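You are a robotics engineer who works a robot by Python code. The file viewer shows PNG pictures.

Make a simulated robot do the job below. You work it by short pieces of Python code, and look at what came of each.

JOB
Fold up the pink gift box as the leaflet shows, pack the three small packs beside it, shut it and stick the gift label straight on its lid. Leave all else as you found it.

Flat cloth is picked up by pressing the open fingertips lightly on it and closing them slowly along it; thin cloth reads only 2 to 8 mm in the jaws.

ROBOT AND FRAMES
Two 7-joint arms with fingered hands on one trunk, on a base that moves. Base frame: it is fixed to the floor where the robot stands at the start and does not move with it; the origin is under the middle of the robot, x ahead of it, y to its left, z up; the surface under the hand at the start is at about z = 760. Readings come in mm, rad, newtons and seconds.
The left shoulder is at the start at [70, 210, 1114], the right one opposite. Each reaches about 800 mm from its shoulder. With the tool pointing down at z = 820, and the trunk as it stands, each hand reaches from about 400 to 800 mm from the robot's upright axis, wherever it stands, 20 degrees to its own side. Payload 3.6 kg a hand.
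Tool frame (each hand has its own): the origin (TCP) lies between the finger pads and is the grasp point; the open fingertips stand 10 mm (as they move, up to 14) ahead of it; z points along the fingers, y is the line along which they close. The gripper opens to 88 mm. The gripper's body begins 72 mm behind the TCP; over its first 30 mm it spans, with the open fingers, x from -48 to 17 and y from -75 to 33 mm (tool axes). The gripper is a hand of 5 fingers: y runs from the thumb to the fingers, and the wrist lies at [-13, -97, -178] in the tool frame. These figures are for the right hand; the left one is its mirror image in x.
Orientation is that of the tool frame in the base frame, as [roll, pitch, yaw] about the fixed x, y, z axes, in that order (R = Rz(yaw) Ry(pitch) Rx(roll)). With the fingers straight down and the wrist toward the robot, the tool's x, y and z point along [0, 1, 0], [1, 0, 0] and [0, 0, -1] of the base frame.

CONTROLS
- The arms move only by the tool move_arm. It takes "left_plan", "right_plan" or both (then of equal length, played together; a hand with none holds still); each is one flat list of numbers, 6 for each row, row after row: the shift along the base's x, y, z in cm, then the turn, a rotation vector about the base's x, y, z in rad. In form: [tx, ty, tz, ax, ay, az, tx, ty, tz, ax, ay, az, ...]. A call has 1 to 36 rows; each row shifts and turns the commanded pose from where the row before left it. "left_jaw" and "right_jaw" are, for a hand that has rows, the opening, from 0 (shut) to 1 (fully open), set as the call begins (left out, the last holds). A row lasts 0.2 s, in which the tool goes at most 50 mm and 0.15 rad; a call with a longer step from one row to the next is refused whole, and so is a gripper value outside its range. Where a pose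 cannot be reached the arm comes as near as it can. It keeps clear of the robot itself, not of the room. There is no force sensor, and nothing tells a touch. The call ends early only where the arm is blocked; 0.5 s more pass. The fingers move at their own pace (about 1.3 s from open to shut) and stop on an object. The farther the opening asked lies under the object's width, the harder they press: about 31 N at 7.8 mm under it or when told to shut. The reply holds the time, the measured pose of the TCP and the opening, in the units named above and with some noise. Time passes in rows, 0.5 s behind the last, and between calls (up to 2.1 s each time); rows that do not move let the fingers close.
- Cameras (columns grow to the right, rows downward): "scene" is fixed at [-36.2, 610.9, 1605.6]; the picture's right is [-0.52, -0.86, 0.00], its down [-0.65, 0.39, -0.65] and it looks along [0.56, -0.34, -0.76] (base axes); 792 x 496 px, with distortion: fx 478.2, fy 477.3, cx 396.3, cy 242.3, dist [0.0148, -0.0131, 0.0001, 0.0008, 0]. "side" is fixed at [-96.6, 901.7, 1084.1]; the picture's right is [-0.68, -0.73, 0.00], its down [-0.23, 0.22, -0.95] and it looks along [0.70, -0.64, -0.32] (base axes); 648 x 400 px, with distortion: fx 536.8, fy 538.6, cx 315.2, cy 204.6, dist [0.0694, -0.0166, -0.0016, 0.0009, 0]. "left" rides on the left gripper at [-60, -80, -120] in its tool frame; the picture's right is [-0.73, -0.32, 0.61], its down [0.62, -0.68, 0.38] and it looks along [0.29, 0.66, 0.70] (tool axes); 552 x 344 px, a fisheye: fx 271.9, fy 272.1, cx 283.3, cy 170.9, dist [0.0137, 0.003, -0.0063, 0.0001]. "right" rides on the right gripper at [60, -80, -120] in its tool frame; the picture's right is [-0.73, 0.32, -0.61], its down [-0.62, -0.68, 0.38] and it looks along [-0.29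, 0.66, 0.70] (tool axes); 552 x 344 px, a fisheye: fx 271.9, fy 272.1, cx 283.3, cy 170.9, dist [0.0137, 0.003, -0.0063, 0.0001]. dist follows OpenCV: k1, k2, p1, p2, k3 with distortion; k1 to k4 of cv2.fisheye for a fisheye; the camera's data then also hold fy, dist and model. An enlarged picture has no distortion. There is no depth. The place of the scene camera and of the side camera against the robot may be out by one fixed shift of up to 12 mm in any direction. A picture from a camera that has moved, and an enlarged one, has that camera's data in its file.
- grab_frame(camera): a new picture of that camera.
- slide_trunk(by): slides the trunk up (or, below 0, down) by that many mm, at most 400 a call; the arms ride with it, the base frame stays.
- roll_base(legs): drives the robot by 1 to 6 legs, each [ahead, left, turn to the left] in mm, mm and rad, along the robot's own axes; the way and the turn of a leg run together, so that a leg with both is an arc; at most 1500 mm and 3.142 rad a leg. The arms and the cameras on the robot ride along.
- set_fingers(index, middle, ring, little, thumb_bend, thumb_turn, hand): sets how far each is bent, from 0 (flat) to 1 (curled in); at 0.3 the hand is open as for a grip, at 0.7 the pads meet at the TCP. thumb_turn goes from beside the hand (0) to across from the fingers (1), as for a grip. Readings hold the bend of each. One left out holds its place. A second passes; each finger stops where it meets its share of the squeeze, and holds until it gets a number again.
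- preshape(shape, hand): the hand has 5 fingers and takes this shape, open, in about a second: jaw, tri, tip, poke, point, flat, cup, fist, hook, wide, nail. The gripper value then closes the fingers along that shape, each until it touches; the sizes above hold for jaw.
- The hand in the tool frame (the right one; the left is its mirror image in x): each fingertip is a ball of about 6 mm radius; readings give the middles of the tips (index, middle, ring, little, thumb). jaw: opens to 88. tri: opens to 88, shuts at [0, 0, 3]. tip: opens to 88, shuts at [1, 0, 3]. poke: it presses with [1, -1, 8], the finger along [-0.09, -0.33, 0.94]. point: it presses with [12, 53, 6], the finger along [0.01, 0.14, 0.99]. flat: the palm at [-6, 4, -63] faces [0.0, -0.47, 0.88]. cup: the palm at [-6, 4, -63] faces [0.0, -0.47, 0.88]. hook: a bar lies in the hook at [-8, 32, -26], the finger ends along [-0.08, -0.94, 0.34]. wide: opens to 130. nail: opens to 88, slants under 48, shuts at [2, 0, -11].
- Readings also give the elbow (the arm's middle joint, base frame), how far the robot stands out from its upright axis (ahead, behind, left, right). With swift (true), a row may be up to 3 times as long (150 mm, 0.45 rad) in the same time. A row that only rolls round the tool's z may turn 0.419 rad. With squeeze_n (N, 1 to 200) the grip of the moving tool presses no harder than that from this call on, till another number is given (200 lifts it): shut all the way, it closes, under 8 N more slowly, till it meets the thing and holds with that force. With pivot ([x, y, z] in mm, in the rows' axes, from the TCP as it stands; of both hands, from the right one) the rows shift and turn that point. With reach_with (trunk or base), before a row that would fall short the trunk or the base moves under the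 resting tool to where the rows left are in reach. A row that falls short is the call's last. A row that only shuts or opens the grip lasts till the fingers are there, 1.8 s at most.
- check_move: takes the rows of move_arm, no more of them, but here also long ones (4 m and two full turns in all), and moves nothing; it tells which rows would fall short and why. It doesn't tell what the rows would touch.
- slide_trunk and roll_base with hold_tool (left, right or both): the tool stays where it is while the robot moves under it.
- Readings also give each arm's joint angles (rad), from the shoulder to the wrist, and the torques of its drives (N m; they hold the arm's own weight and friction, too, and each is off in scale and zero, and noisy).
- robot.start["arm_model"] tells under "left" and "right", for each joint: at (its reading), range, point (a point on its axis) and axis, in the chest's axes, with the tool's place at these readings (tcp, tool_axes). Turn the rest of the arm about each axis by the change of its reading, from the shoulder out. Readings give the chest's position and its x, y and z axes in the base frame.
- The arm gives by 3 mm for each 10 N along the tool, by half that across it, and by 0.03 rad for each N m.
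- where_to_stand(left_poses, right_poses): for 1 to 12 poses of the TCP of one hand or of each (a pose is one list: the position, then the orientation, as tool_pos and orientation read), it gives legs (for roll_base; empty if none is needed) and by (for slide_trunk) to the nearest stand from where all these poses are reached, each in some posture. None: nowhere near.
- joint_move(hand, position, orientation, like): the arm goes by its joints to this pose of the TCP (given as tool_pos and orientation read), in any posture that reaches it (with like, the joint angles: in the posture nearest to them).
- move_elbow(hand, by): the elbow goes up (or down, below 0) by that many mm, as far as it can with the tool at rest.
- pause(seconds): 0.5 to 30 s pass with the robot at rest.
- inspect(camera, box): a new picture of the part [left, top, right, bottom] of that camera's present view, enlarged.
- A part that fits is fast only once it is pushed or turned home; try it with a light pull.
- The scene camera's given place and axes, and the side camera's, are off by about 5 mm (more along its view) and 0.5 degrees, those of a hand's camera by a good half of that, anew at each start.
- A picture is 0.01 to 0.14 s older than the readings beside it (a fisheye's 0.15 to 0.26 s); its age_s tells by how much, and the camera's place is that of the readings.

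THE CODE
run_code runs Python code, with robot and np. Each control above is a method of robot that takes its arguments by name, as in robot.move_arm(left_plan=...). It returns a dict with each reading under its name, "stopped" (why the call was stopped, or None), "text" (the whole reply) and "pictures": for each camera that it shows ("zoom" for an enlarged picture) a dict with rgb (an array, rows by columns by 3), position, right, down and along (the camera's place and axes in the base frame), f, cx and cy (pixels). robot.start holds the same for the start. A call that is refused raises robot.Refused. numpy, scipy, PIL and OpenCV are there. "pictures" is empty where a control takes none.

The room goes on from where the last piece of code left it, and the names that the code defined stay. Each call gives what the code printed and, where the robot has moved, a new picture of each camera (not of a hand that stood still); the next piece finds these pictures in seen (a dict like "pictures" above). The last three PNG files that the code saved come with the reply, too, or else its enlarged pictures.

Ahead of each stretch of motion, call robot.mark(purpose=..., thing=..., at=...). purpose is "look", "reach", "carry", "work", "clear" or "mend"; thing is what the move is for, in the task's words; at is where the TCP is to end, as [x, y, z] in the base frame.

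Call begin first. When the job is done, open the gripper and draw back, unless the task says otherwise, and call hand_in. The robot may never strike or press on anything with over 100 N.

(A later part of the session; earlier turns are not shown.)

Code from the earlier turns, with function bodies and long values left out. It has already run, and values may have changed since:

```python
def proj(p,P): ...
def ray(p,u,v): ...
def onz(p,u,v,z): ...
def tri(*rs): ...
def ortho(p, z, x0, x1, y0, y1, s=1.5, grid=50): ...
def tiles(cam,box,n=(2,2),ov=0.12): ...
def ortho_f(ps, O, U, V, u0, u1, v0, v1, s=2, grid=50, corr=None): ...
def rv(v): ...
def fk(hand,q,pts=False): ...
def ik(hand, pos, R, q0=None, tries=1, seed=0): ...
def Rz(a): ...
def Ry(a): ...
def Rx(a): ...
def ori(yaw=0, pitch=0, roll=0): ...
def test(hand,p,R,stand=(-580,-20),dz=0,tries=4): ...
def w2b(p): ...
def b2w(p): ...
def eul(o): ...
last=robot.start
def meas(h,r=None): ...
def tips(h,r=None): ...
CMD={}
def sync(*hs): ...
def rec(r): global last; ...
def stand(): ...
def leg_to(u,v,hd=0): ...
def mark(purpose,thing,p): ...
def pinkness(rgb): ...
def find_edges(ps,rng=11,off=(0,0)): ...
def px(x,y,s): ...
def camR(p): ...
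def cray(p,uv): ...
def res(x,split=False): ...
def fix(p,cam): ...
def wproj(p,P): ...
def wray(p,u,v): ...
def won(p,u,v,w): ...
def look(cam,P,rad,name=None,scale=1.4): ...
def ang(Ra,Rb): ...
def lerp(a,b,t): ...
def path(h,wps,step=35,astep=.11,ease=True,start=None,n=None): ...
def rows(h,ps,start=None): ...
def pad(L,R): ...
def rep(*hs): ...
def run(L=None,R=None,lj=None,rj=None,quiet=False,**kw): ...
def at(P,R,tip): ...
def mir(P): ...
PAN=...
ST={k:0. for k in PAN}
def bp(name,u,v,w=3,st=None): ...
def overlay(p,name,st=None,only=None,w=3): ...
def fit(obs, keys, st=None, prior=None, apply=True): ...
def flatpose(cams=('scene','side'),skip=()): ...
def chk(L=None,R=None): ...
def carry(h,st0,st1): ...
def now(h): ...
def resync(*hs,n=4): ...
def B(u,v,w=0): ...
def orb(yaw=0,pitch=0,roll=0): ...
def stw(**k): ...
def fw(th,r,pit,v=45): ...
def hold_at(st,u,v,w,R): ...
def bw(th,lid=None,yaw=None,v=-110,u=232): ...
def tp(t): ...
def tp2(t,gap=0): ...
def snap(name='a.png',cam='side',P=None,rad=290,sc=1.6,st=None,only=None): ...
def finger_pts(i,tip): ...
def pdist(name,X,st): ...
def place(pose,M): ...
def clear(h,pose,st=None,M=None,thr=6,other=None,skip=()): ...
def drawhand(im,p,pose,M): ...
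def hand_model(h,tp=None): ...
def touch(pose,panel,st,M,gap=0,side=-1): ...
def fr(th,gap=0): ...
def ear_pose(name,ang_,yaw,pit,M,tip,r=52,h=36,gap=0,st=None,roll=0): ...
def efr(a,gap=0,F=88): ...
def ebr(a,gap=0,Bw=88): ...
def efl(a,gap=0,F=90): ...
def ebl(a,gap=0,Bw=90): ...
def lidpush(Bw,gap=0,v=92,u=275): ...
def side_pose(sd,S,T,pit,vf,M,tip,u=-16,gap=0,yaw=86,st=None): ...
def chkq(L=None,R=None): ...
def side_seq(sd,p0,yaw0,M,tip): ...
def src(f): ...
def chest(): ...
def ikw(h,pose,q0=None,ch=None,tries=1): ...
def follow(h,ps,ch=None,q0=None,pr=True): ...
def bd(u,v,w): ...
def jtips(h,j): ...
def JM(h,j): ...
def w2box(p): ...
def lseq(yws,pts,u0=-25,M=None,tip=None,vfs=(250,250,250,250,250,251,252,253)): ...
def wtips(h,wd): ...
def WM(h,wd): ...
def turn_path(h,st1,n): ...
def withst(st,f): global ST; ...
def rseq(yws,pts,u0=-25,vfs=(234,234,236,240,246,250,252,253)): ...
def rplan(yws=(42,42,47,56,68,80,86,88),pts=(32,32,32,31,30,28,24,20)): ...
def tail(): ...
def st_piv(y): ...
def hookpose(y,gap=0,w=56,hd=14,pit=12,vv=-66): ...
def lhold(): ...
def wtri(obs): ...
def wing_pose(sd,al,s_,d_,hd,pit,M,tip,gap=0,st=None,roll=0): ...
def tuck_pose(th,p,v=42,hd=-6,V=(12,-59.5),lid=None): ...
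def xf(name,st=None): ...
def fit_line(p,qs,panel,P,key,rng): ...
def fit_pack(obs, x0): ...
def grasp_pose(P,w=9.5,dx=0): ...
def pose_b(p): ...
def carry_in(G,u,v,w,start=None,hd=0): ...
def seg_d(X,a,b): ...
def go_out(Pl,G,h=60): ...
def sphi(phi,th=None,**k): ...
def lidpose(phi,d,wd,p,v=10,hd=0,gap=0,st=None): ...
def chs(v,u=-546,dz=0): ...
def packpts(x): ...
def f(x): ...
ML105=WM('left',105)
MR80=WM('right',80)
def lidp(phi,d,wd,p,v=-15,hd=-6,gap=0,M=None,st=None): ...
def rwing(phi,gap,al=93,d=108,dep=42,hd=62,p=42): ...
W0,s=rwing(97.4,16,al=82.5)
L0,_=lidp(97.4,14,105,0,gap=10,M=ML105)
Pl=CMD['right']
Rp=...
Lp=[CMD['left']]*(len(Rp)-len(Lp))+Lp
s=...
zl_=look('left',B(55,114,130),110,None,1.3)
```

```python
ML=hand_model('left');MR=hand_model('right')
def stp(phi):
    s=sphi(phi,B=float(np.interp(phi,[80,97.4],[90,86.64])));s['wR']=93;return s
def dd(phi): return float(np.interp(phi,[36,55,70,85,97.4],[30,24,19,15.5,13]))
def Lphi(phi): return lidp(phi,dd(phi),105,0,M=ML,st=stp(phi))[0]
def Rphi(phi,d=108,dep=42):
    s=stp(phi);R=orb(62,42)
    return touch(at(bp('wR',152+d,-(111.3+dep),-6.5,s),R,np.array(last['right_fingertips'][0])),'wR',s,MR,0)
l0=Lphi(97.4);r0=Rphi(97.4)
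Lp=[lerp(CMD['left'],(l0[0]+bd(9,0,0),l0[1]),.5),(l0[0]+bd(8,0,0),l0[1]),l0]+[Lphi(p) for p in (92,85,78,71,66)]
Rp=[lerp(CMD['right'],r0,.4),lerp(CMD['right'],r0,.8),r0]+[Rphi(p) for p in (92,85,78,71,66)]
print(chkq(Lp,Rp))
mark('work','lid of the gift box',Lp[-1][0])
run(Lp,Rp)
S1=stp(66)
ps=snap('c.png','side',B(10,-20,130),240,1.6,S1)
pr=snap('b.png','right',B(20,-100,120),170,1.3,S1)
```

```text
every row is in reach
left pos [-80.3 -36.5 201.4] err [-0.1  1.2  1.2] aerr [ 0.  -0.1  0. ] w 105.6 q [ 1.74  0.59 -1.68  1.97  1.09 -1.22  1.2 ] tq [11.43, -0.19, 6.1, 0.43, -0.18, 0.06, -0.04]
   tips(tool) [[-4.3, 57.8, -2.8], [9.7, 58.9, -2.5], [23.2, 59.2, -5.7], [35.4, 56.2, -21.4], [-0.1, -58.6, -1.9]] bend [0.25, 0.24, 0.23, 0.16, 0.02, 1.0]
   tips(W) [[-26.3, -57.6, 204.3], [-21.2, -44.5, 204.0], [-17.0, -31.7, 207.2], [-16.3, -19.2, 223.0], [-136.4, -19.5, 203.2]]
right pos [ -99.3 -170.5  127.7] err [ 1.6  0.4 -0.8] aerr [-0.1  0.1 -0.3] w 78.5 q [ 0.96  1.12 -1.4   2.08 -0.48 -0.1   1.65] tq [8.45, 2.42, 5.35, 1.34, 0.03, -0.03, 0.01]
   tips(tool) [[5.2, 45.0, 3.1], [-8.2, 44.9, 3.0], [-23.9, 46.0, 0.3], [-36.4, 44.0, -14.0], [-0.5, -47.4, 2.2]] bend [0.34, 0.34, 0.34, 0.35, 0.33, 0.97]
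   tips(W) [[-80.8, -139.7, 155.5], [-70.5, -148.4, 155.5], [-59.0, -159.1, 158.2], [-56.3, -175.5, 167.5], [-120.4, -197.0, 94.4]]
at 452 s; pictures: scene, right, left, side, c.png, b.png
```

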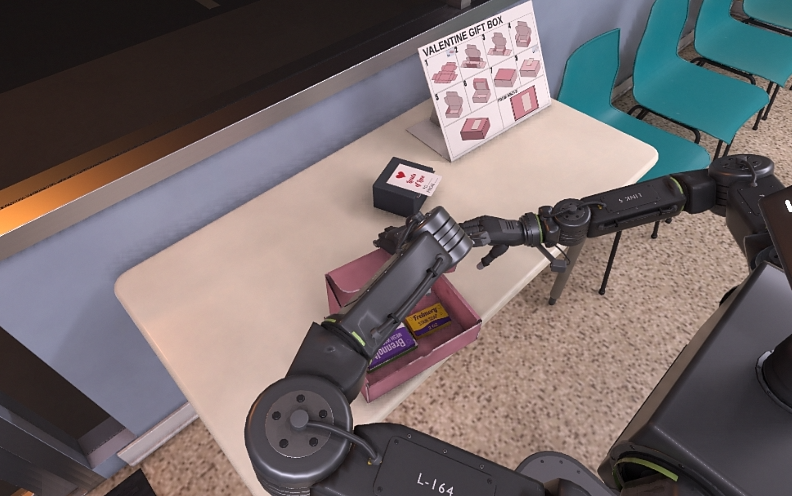

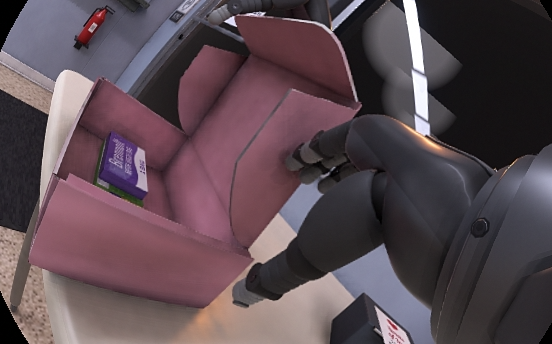

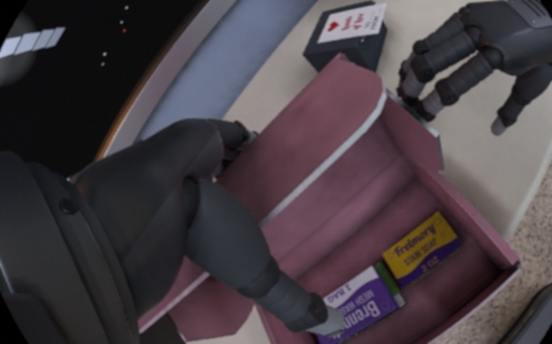

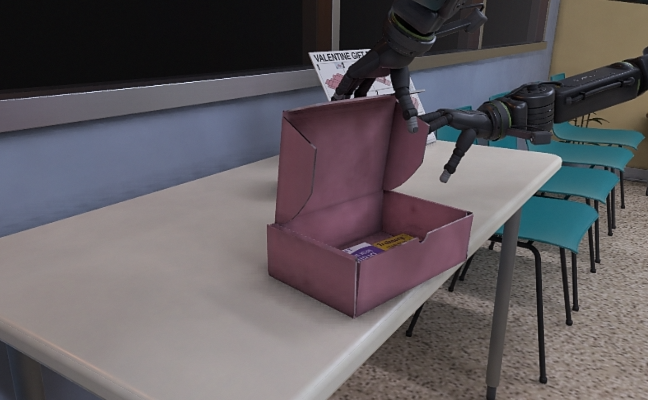

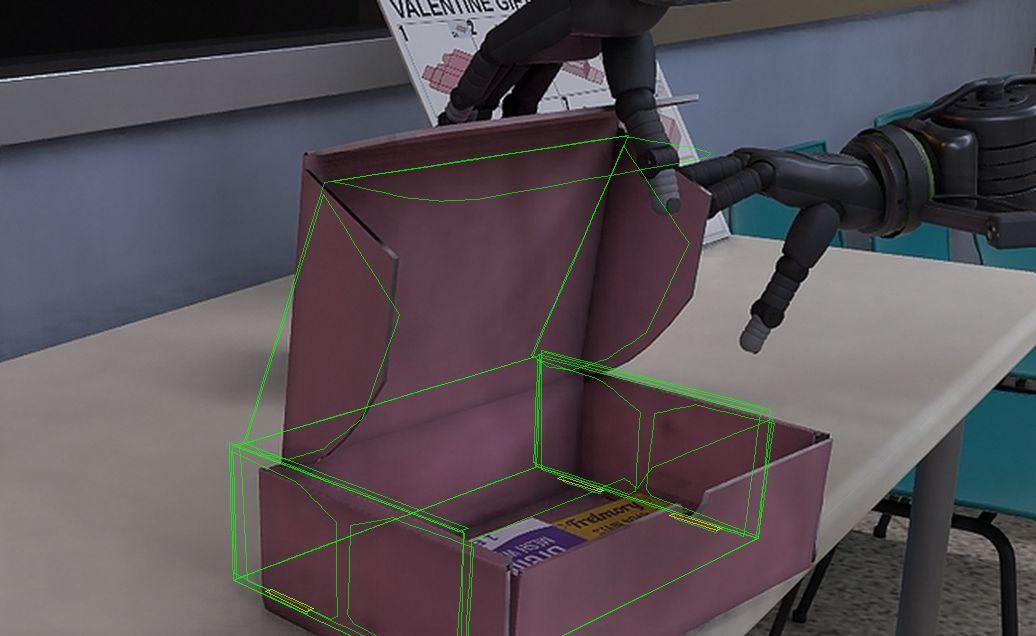

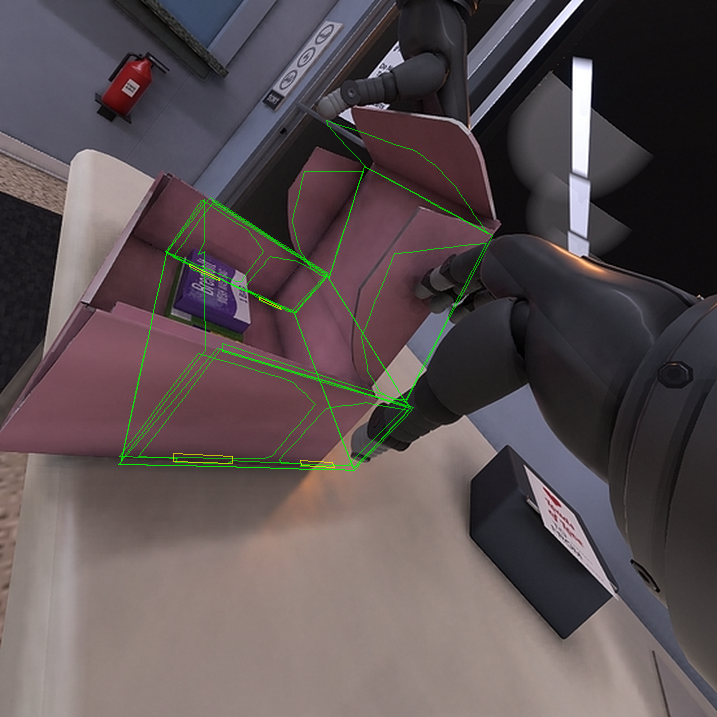

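```python
pa=look('side',B(25,115,85),55,'a.png',1.3)
pb=look('right',B(30,-112,85),50,'b.png',1.3)
pc=look('scene',B(-40,0,90),200,'c.png',1.4)
print(pa['rgb'].shape,pb['rgb'].shape,pc['rgb'].shape)
```

```text
(517, 842, 3) (717, 717, 3) (697, 1108, 3)
at 452 s; pictures: a.png, b.png, c.png
```

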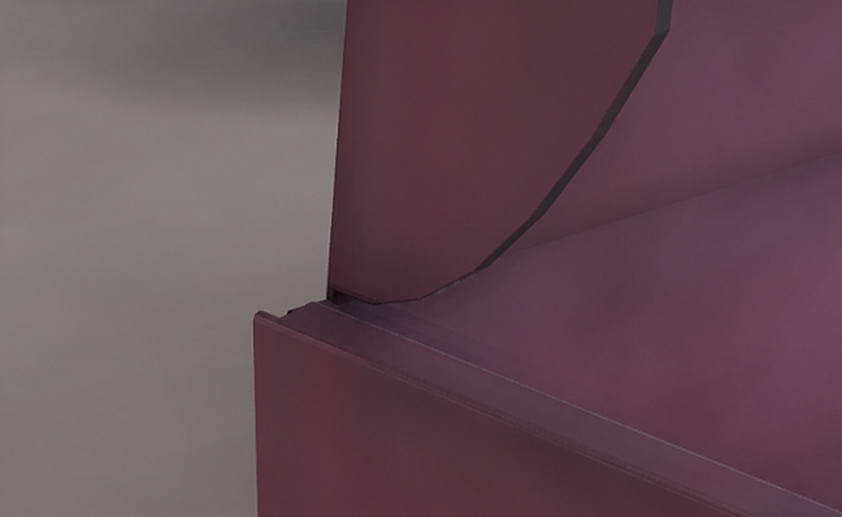

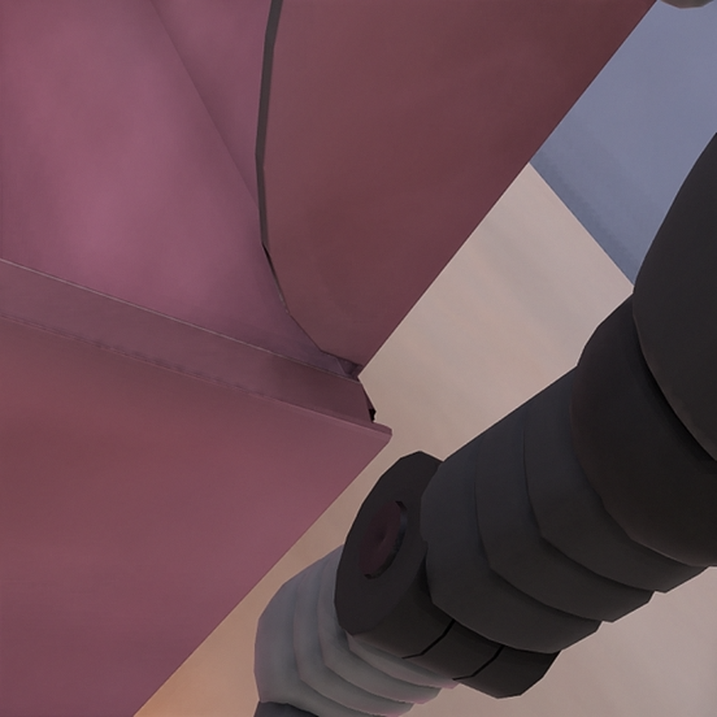

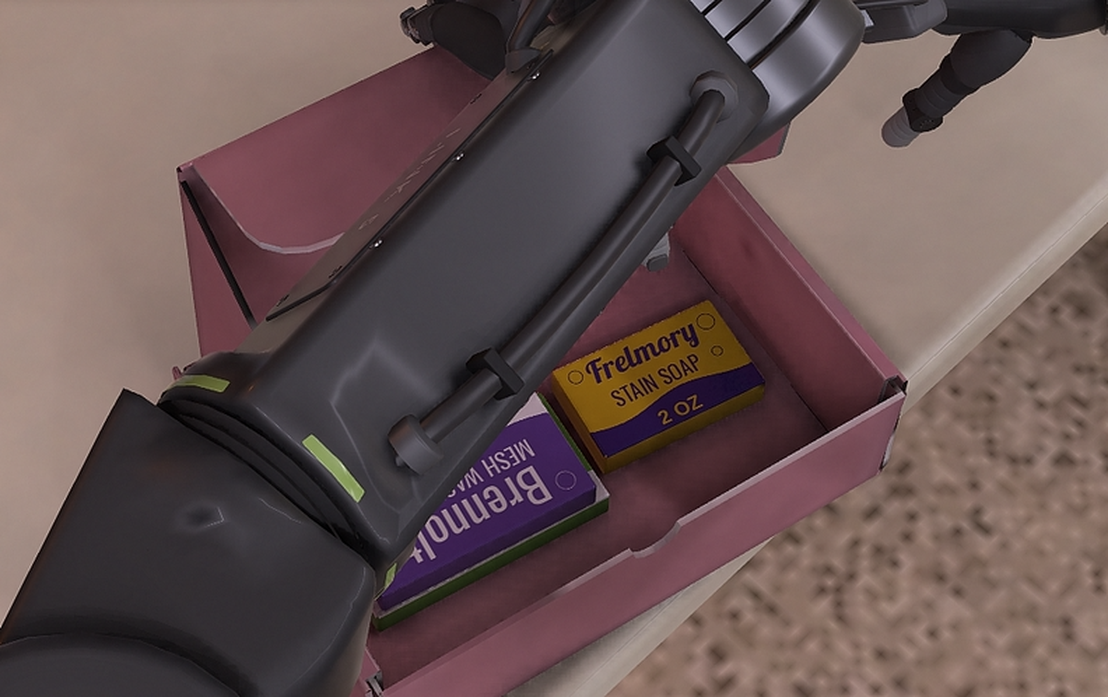

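```python
ST['B']=90
fit([(ps,(259,469),'SL',(80,197,0)),(ps,(265,607),'SL',(80,121.5,0)),(ps,(832,439),'F',(-151,-119.5,0)),(ps,(816,562),'F',(-79.5,-119.5,0)),(ps,(704,490),'F',(-151,-11,1.5)),(ps,(303,155),'lid',(305.5,112.5,0)),
 (pc,(906,392),'F',(-151,-119.5,0)),(pc,(629,550),'F',(-151,11,1.5)),(pc,(679,520),'F',(-151,-11,1.5)),(pc,(179,168),'lid',(305.5,112.5,0)),(pr,(496,222),'lid',(305.5,-112.5,0))],['u','v','yaw','lid','F'])
overlay(ps,'a.png');overlay(pc,'b.png');overlay(pr,'c.png')
print([w2box(t).round(0) for t in tips('left')],[w2box(t).round(0) for t in tips('right')])
```

```text
{'u': -91.5, 'v': -9.9, 'yaw': -11.7, 'lid': 8.9, 'F': 89.0} res [2.3 0.4 0.8 2.2 1.2 0.9 1.1 0.8 0.5 1.5 2.3]
[array([ 74., -33., 204.]), array([ 76., -20., 204.]), array([ 77.,  -6., 207.]), array([ 76.,   6., 223.]), array([-42., -19., 203.])] [array([  37., -125.,  155.]), array([  49., -131.,  155.]), array([  62., -139.,  158.]), array([  68., -155.,  168.]), array([  10., -189.,   94.])]
at 452 s; pictures: a.png, b.png, c.png
```

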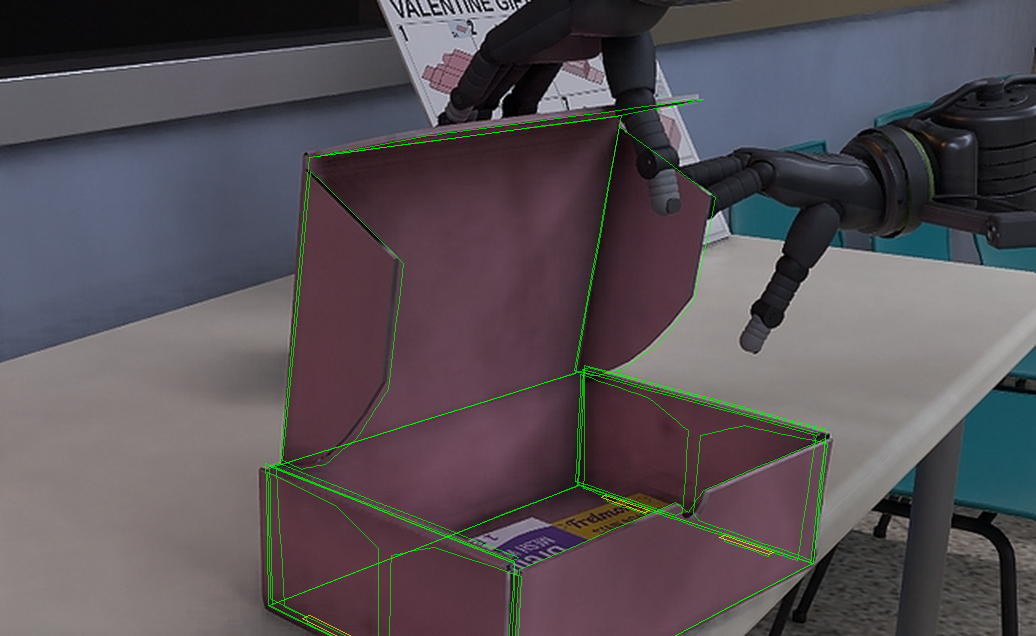

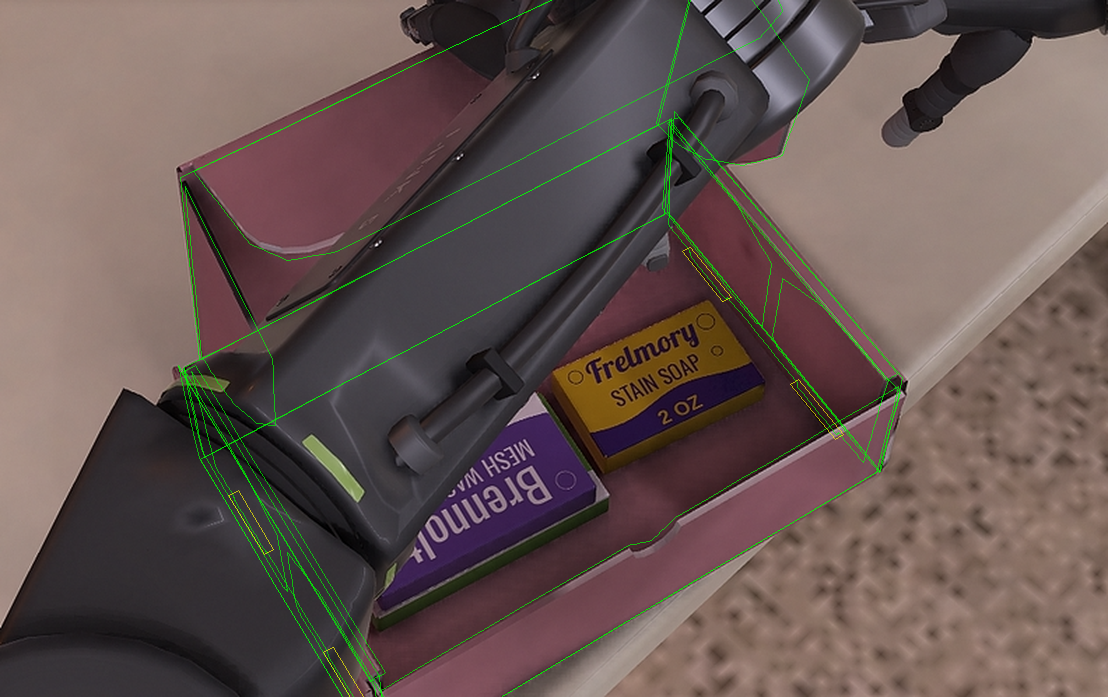

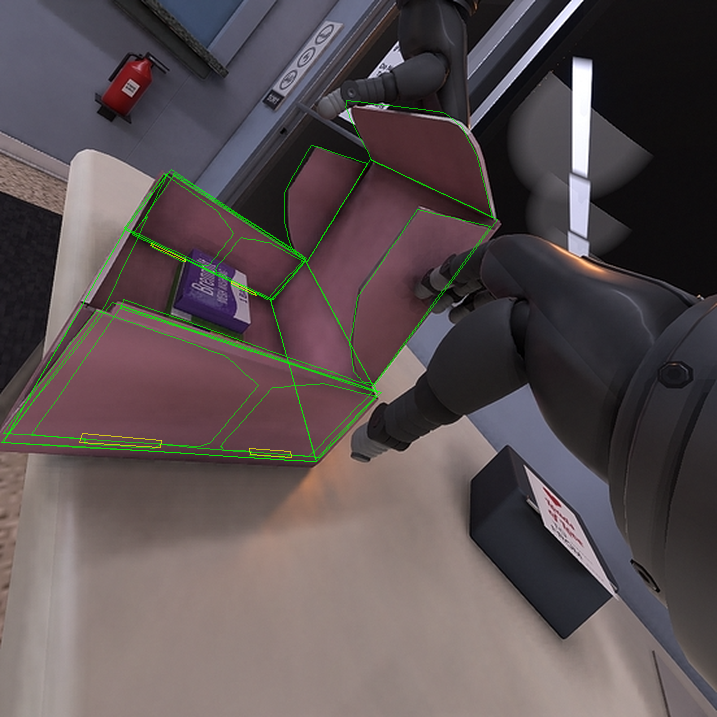

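```python
ML60=WM('left',60);T60=wtips('left',60)
def thumbp(phi,th,s_,p,v=-15,hd=-4,gap=0,T=None,st=None):
    s=dict(st or ST);s['lid']=180-s['B']-phi;s['tuck']=th
    return at(bp('tuck',305.5+s_,v,-6.3-gap,s),Rz(s['yaw'])@ori(hd,p,0),(T60 if T is None else T)[4]),s
c=CMD['left'];s93=sphi(94,67.5)
La=path('left',[(c[0]+bd(22,0,3),c[1]),(c[0]+bd(36,0,20),c[1]),(c[0]+bd(40,0,70),c[1])],step=24)
t0,_=thumbp(94,67.5,52,0,gap=14)
Lb=path('left',[((La[-1][0]+t0[0])/2+[0,0,4],t0[1]),t0],step=10)
print(chkq(La+Lb),len(La),len(Lb))
for p in La: print(w2box(p[0]).round(0),clear('left',p,s93,ML,14,(CMD['right'],MR)))
for p in Lb: print(w2box(p[0]).round(0),clear('left',p,s93,ML60,14,(CMD['right'],MR)))
for a in [(93,67.5,52,0),(85,73,50.5,0),(78,79,49,0),(70,84,48,0),(60,85,46.5,0),(50,83,45.5,0),(43,84,45,3),(36,90,45,10),(34,102,44,16),(25,102,44,25),(17,100,44,32)]:
    p,s=thumbp(*a);print(a,w2box(p[0]).round(0),clear('left',p,s,ML60,12))
follow('left',[t0]+[thumbp(*a)[0] for a in [(60,85,46.5,0),(50,83,45.5,0),(36,90,45,10),(17,100,44,32)]]);
```

```text
every row is in reach 5 13
[ 28. -25. 202.] lid:middle2:-7 lid:ring2:-7 lid:middle3:-6 tuck:index1:-8 tuck:middle2:-7 tuck:ring2:-7
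[ 47. -25. 213.] lid:index2:-2 lid:index3:-0 lid:middle3:7 tuck:index2:-1 tuck:index3:3 tuck:index1:6
[ 54. -25. 235.] lid:index3:11 tuck:index3:11
[ 56. -25. 258.] 
[ 57. -25. 270.] 
[ 19. -25. 204.] tuck:middle1:-8 tuck:little1:-8 tuck:index1:-8
[ 25. -24. 212.] lid:middle2:12 lid:middle1:13 lid:middle3:13 tuck:index1:-8 tuck:middle1:-8 tuck:middle2:-8
[ 31. -24. 219.] lid:middle2:7 lid:middle3:8 lid:ring2:10 tuck:index2:-7 tuck:middle2:-7 tuck:ring2:-7
[ 36. -24. 227.] lid:middle2:3 lid:middle3:4 lid:ring2:6 tuck:index2:-7 tuck:ring2:-7 tuck:ring3:-6
[ 42. -23. 235.] lid:middle3:3 lid:middle2:5 lid:ring3:5 tuck:index3:-6 tuck:ring3:-6 tuck:middle3:-6
[ 47. -23. 242.] lid:middle3:4 lid:index3:5 lid:ring3:5 tuck:index3:-5 tuck:middle3:-5 tuck:ring3:-2
[ 53. -23. 250.] lid:middle3:9 lid:index3:10 lid:ring3:12 tuck:index3:4 tuck:middle3:4 tuck:ring3:7
[ 59. -22. 257.] tuck:thumb3:1 tuck:thumb2:6 tuck:index3:13
[ 64. -22. 265.] tuck:thumb3:-5 tuck:thumb2:9
[ 70. -22. 273.] tuck:thumb3:0
[ 77. -21. 278.] tuck:thumb3:8
[ 86. -19. 278.] tuck:thumb3:12
[ 90. -18. 278.] tuck:thumb3:14
(93, 67.5, 52, 0) [ 81. -18. 264.] tuck:thumb3:-0 tuck:thumb2:12
(85, 73, 50.5, 0) [ 55. -18. 253.] tuck:thumb3:-0
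(78, 79, 49, 0) [ 35. -18. 239.] tuck:thumb3:-0
(70, 84, 48, 0) [ 14. -18. 222.] lid:index3:11 tuck:thumb3:-0
(60, 85, 46.5, 0) [ -7. -18. 202.] lid:index3:7 lid:middle3:8 lid:ring3:10 tuck:thumb3:-0
(50, 83, 45.5, 0) [-26. -18. 181.] lid:index3:1 lid:middle3:2 lid:ring3:5 tuck:thumb3:-0
(43, 84, 45, 3) [-37. -18. 165.] lid:index3:-2 lid:middle3:-1 lid:ring3:1 tuck:thumb3:-0
(36, 90, 45, 10) [-44. -17. 146.] lid:index3:-3 lid:middle3:-3 lid:ring3:0 tuck:thumb3:-0
(34, 102, 44, 16) [-39. -17. 139.] lid:index3:0 lid:middle3:1 lid:ring3:3 tuck:thumb3:-0 tuck:thumb2:12
(25, 102, 44, 25) [-48. -17. 119.] lid:index3:0 lid:middle3:1 lid:ring3:3 tuck:thumb3:-0 tuck:thumb2:12
(17, 100, 44, 32) [-54. -17. 101.] F:thumb3:-3 F:thumb2:11 lid:index3:-0 lid:middle3:0 lid:ring3:2 tuck:thumb3:-0
e=0 m=0.31 q=[1.96, 0.43, -1.79, 1.57, 1.41, -1.1, 0.95] el=[-257.  238.  459.]
e=0 m=0.32 q=[1.95, 0.6, -1.91, 2.06, 1.15, -1.1, 1.34] el=[-275.  286.  444.]
e=0 m=0.32 q=[1.93, 0.62, -1.95, 2.14, 1.07, -1.09, 1.43] el=[-275.  291.  439.]
e=0 m=0.21 q=[1.93, 0.61, -2.14, 2.31, 0.64, -1.1, 1.78] el=[-274.  290.  433.]
e=0 m=0.09 q=[0.98, 0.8, -1.61, 2.37, -0.24, -1.32, 1.5] el=[-333.  335.  224.]
at 452 s; pictures: scene, side
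```

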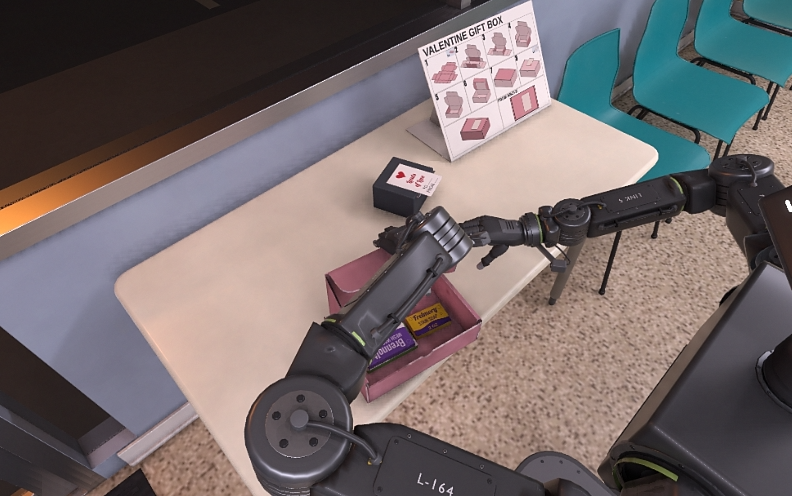

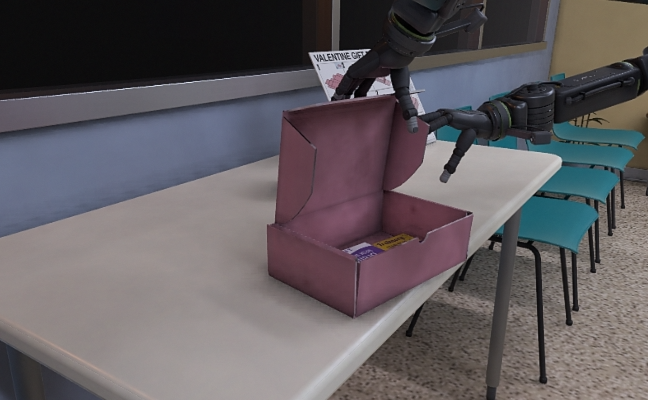

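```python
La=path('left',[(c[0]+bd(24,0,3),c[1]),(c[0]+bd(38,0,20),c[1]),(c[0]+bd(44,0,78),c[1])],step=28)
Lb=path('left',[t0],step=11,start=La[-1])
print(len(La),len(Lb),[clear('left',p,s93,ML60,8) for p in Lb])
mark('mend','lid of the gift box',t0[0])
run(La,None,quiet=True)
run(Lb,None,lj=60/130,quiet=True)
resync('left',n=2);rep()
ST['lid']=90-93
ps=snap('c.png','side',B(10,-20,150),240,1.6)
pr=snap('b.png','right',B(20,-60,160),190,1.3)
pl=snap('a.png','left',B(30,-60,200),150,1.3)
```

```text
5 4 ['tuck:thumb3:5', 'tuck:thumb3:7', '', '']
left pos [ -7.2 -46.2 278.6] err [-0.4  0.1 -0.1] aerr [-0.  -0.1 -0.1] w 57.1 q [ 1.88  0.44 -1.67  1.58  1.34 -1.19  0.94] tq [13.7, -0.77, 6.41, -0.81, -0.3, 0.35, 0.06]
   tips(tool) [[-5.2, 34.1, 3.2], [9.0, 36.6, 2.8], [23.7, 37.3, 0.2], [35.8, 36.8, -10.7], [0.3, -32.9, 2.6]] bend [0.44, 0.43, 0.43, 0.44, 0.44, 0.99]
   tips(W) [[24.2, -60.5, 275.5], [30.5, -47.5, 275.9], [35.1, -33.6, 278.5], [37.9, -21.8, 289.5], [-38.8, -36.9, 275.9]]
right pos [ -99.6 -170.4  127.5] err [ 1.4  0.5 -1. ] aerr [-0.1  0.1 -0.3] w 79.7 q [ 0.96  1.12 -1.4   2.08 -0.48 -0.1   1.65] tq [8.93, 3.35, 5.58, 1.33, 0.12, 0.02, 0.06]
   tips(tool) [[3.7, 45.4, 2.7], [-8.2, 44.9, 3.0], [-23.9, 46.0, 0.3], [-36.4, 44.0, -14.0], [-0.5, -47.4, 2.2]] bend [0.33, 0.34, 0.34, 0.35, 0.33, 0.97]
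   tips(W) [[-79.9, -140.5, 155.8], [-70.8, -148.2, 155.3], [-59.3, -158.9, 158.0], [-56.6, -175.4, 167.3], [-120.6, -196.8, 94.2]]
at 455 s; pictures: scene, left, side, c.png, b.png, a.png
```

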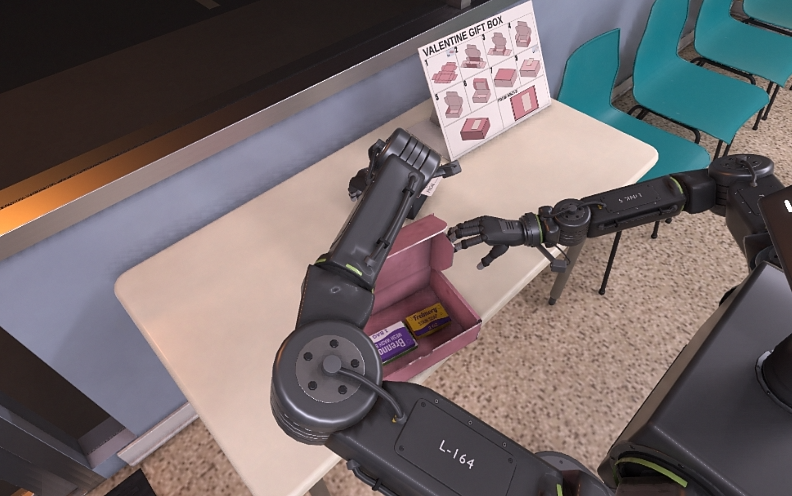

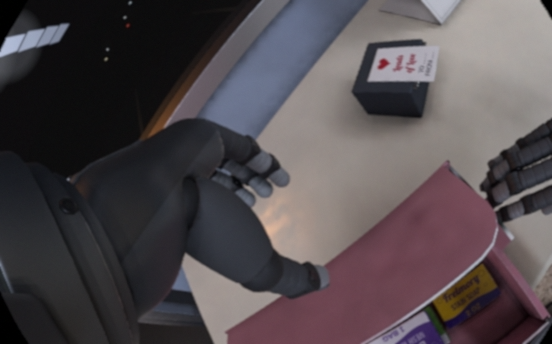

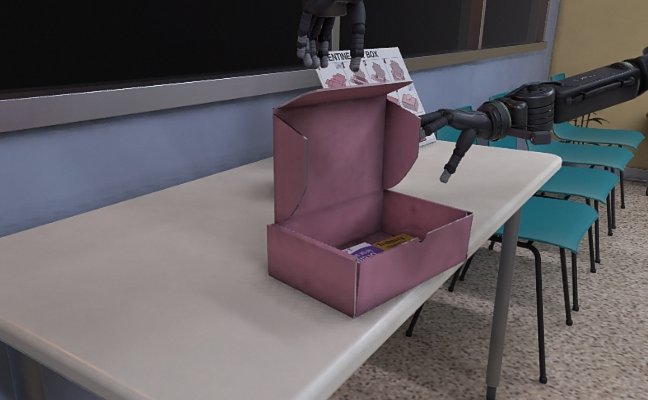

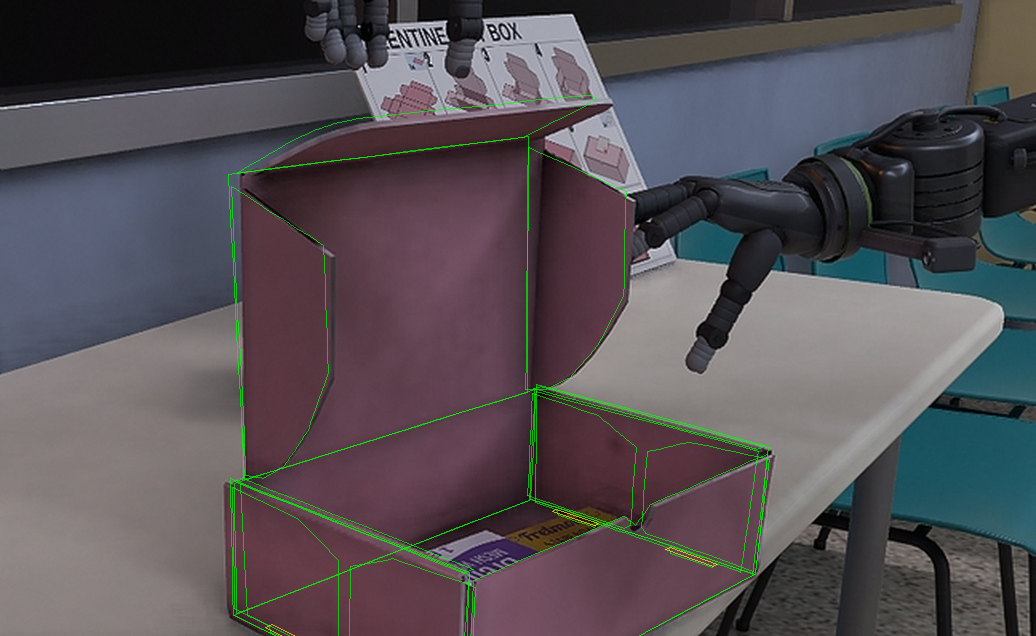

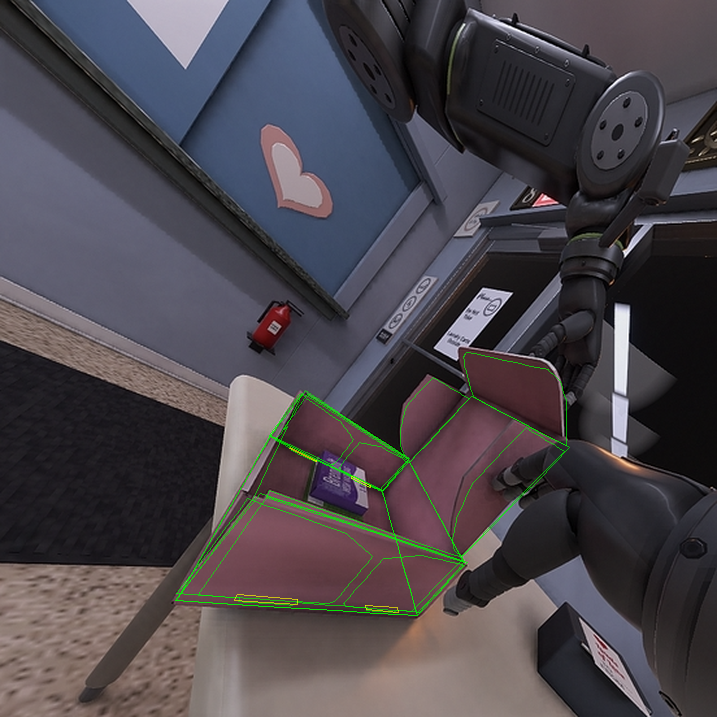

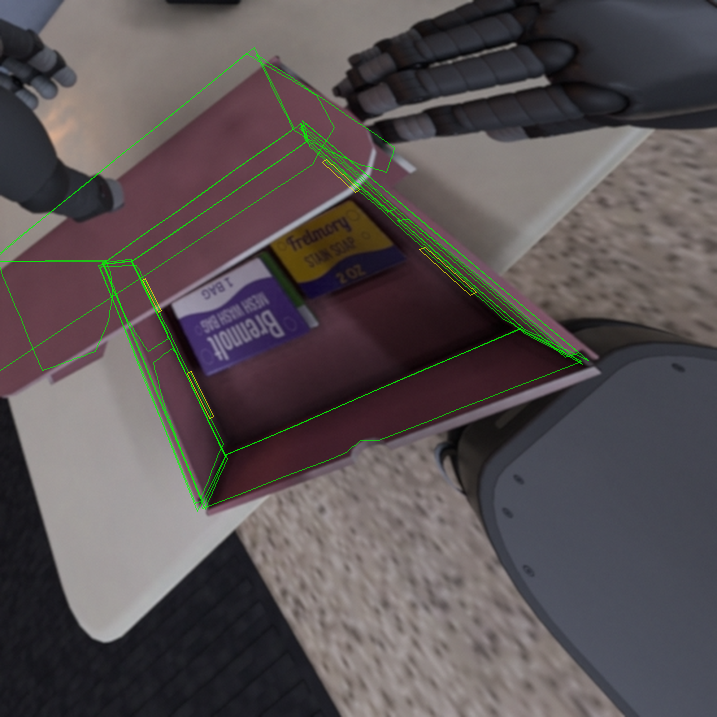

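```python
fit([(ps,(225,484),'SL',(80,197,0)),(ps,(773,457),'F',(-151,-119.5,0)),(ps,(651,508),'F',(-151,-11,1.5)),(ps,(241,173),'lid',(306.5,112.5,0)),
 (pr,(567,437),'lid',(306.5,-112.5,0)),(pl,(277,58),'lid',(306.5,-112.5,0)),(pl,(600,372),'F',(-151,-119.5,0)),(pl,(207,515),'F',(-151,119.5,0)),(pl,(385,446),'F',(-151,-11,1.5)),(pr,(465,565),'SR',(80,-197,0))],['u','v','yaw','lid','F'])
fit_line(pl,[(340,198),(250,256),(100,340)],'tuck',(374,0,1.5),'tuck',np.arange(55,85,.5))
fit_line(ps,[(400,119),(500,111),(600,103)],'tuck',(374,0,1.5),'tuck',np.arange(55,85,.5))
fit_line(pr,[(480,350),(530,357)],'tuck',(374,0,1.5),'tuck',np.arange(55,85,.5))
print(ST['lid'],[w2box(t).round(0) for t in tips('left')],[w2box(t).round(0) for t in tips('right')])
overlay(pl,'a.png')
```

```text
{'u': -94.2, 'v': -9.5, 'yaw': -12.0, 'lid': 1.7, 'F': 90.7} res [2.7 0.6 1.7 1.9 2.3 1.4 2.3 1.1 1.1 1.5]
tuck (np.float64(0.6218997553507319), np.float64(57.5))
tuck (np.float64(0.7870945178955383), np.float64(65.0))
tuck (np.float64(0.5526299222112856), np.float64(71.5))
1.6917809354000186 [array([126., -25., 276.]), array([130., -11., 276.]), array([131.,   3., 279.]), array([132.,  15., 289.]), array([ 60., -15., 276.])] [array([  41., -125.,  156.]), array([  52., -131.,  155.]), array([  65., -139.,  158.]), array([  71., -154.,  167.]), array([  13., -189.,   94.])]
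at 455 s; pictures: a.png
```

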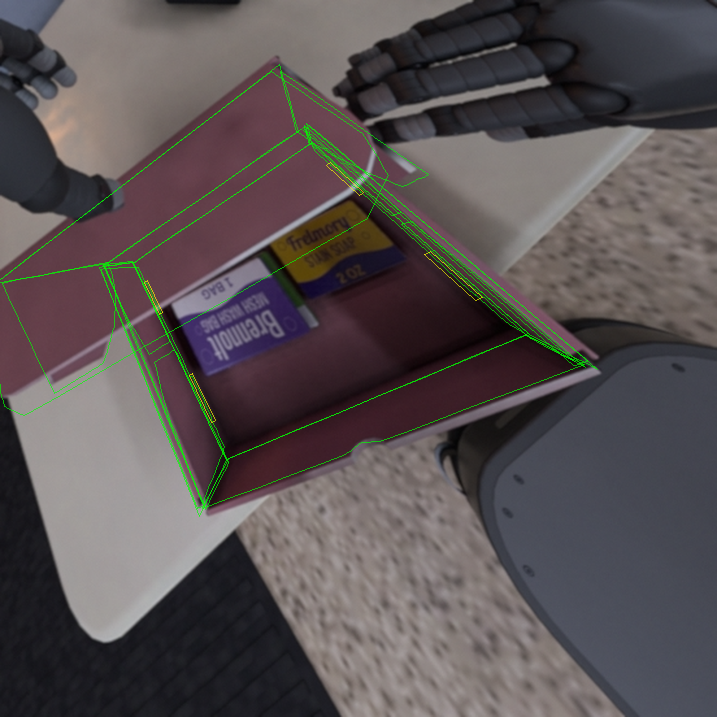

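```python
def tri_line(obs,st=None):
    # line parallel to the box v axis: returns (u,w) in box frame
    A=[];b=[];Rb=Rz(ST['yaw']);t=np.array([ST['u'],ST['v'],0])
    for p,qs in obs:
        for q in qs:
            o,d=wray(p,*q);o=Rb.T@(o-t);d=Rb.T@d;n=np.array([d[2],-d[0]]);n/=np.linalg.norm(n);A.append(n/len(qs)**.5);b.append(n@o[[0,2]]/len(qs)**.5)
    A=np.array(A);b=np.array(b);x=np.linalg.lstsq(A,b,rcond=None)[0];return x.round(1),(A@x-b).round(1)
print('tip',tri_line([(pl,[(340,198),(250,256),(100,340)]),(ps,[(400,119),(500,111),(600,103)]),(pr,[(480,350),(530,357)])]))
print('corner',tri_line([(pl,[(277,58),(160,152)]),(ps,[(241,173)]),(pr,[(567,437)])]))
print('F top',tri_line([(pl,[(500,406),(280,484)]),(ps,[(773,457),(700,487)]),(pr,[(300,393),(243,487)])]))
for th in (67.5,):
    s=stw(tuck=th);print(w2box(bp('tuck',374,0,1.5,s)),w2box(bp('lid',306.5,0,0,s)),w2box(bp('F',-151,50,1.5,s)))
```

```text
tip (array([ 17.1, 256.7]), array([ 0. , -0.4,  0.6,  0.5, -0.1, -0.8, -0.3,  0.6]))
corner (array([ 76.6, 231.4]), array([ 0.6, -0.3, -0.3,  0.3]))
F top (array([-81.3,  74.2]), array([-0.1,  0.7, -0.1,  0.4,  0.4, -1.1]))
[ 11.47  -0.   254.67] [ 77.94  -0.   230.02] [-80.08  50.    74.51]
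at 455 s; pictures: none, as the robot has not moved
```

```python
ST['tuck']=65.5;ST['lid']=1.5;ST['F']=89
PAN['tuck']=('lid',(305.5,0),(0,-1),[(305.5,-107.5),(349,-107.5),(364,-101),(370.5,-86),(370.5,86),(364,101),(349,107.5),(305.5,107.5)])
TL=np.array(last['left_fingertips']);ML=hand_model('left');MR=hand_model('right')
def Rw(phi,al):
    s=sphi(phi);s['wR']=al
    return touch(at(bp('wR',152+84,-(111.3+37),-6.5,s),CMD['right'][1],np.array(last['right_fingertips'][0])),'wR',s,MR,0)
K=[(88.5,65.5,49,5),(88.5,65.5,49,0),(84,69.5,48.3,0),(78,74.5,47.3,0),(72,79,46.3,0),(66,82,45.4,0),(61,83,44.7,0)]
Lp=[thumbp(a,b,c_,0,v=-32,gap=g,T=TL)[0] for a,b,c_,g in K]
Lp=[lerp(CMD['left'],Lp[0],.55)]+Lp
r_=[Rw(88.5,84),Rw(84,85),Rw(78,88),Rw(72,91),Rw(66,91),Rw(61,91)]
Rp=[CMD['right'],CMD['right']]+r_
print([w2box(p[0]).round(1).tolist() for p in Rp]);print(chkq(Lp,Rp))
mark('work','lid of the gift box',Lp[-1][0])
run(Lp,Rp)
S1=sphi(61,83);S1['wR']=91
ps=snap('c.png','side',B(0,-20,130),230,1.6,S1)
pr=snap('b.png','right',B(0,-80,110),150,1.3,S1)
pl=snap('a.png','left',B(-20,-60,140),150,1.3,S1)
```

```text
[[26.9, -159.3, 128.5], [26.9, -159.3, 128.5], [28.6, -157.5, 130.2], [21.9, -156.9, 126.9], [13.3, -155.0, 121.7], [5.3, -153.0, 115.5], [-1.5, -153.0, 108.8], [-6.6, -153.0, 102.6]]
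every row is in reach
left pos [-108.4  -43.1  205.1] err [-0.1 -1.2  0.9] aerr [ 0.1 -0.2  0.1] w 59.5 q [ 1.82  0.57 -1.74  2.06  1.1  -1.24  1.34] tq [11.39, -0.62, 5.93, -0.27, -0.18, 0.02, -0.03]
   tips(tool) [[-5.5, 36.2, 3.8], [9.0, 36.6, 2.8], [22.9, 36.0, -0.5], [35.8, 36.8, -10.7], [0.0, -36.4, 1.8]] bend [0.43, 0.43, 0.43, 0.44, 0.43, 0.99]
   tips(W) [[-75.0, -58.2, 201.4], [-70.7, -44.4, 202.4], [-67.5, -30.9, 205.8], [-63.2, -18.7, 216.0], [-143.4, -33.1, 203.2]]
right pos [-130.6 -155.8  103.3] err [1.8 2.  0.7] aerr [-0.1  0.1 -0.3] w 77.8 q [ 0.81  1.11 -1.35  2.14 -0.62 -0.17  1.69] tq [8.05, 3.77, 5.23, 2.08, -0.08, -0.04, 0.05]
   tips(tool) [[3.8, 44.5, 3.6], [-8.2, 44.9, 3.0], [-23.9, 46.0, 0.3], [-36.4, 44.0, -14.0], [-0.5, -47.4, 2.2]] bend [0.35, 0.34, 0.34, 0.35, 0.33, 0.97]
   tips(W) [[-111.0, -126.0, 130.4], [-101.8, -133.7, 131.1], [-90.3, -144.4, 133.8], [-87.6, -160.9, 143.1], [-151.7, -182.3, 70.0]]
at 458 s; pictures: scene, right, left, side, c.png, b.png, a.png
```

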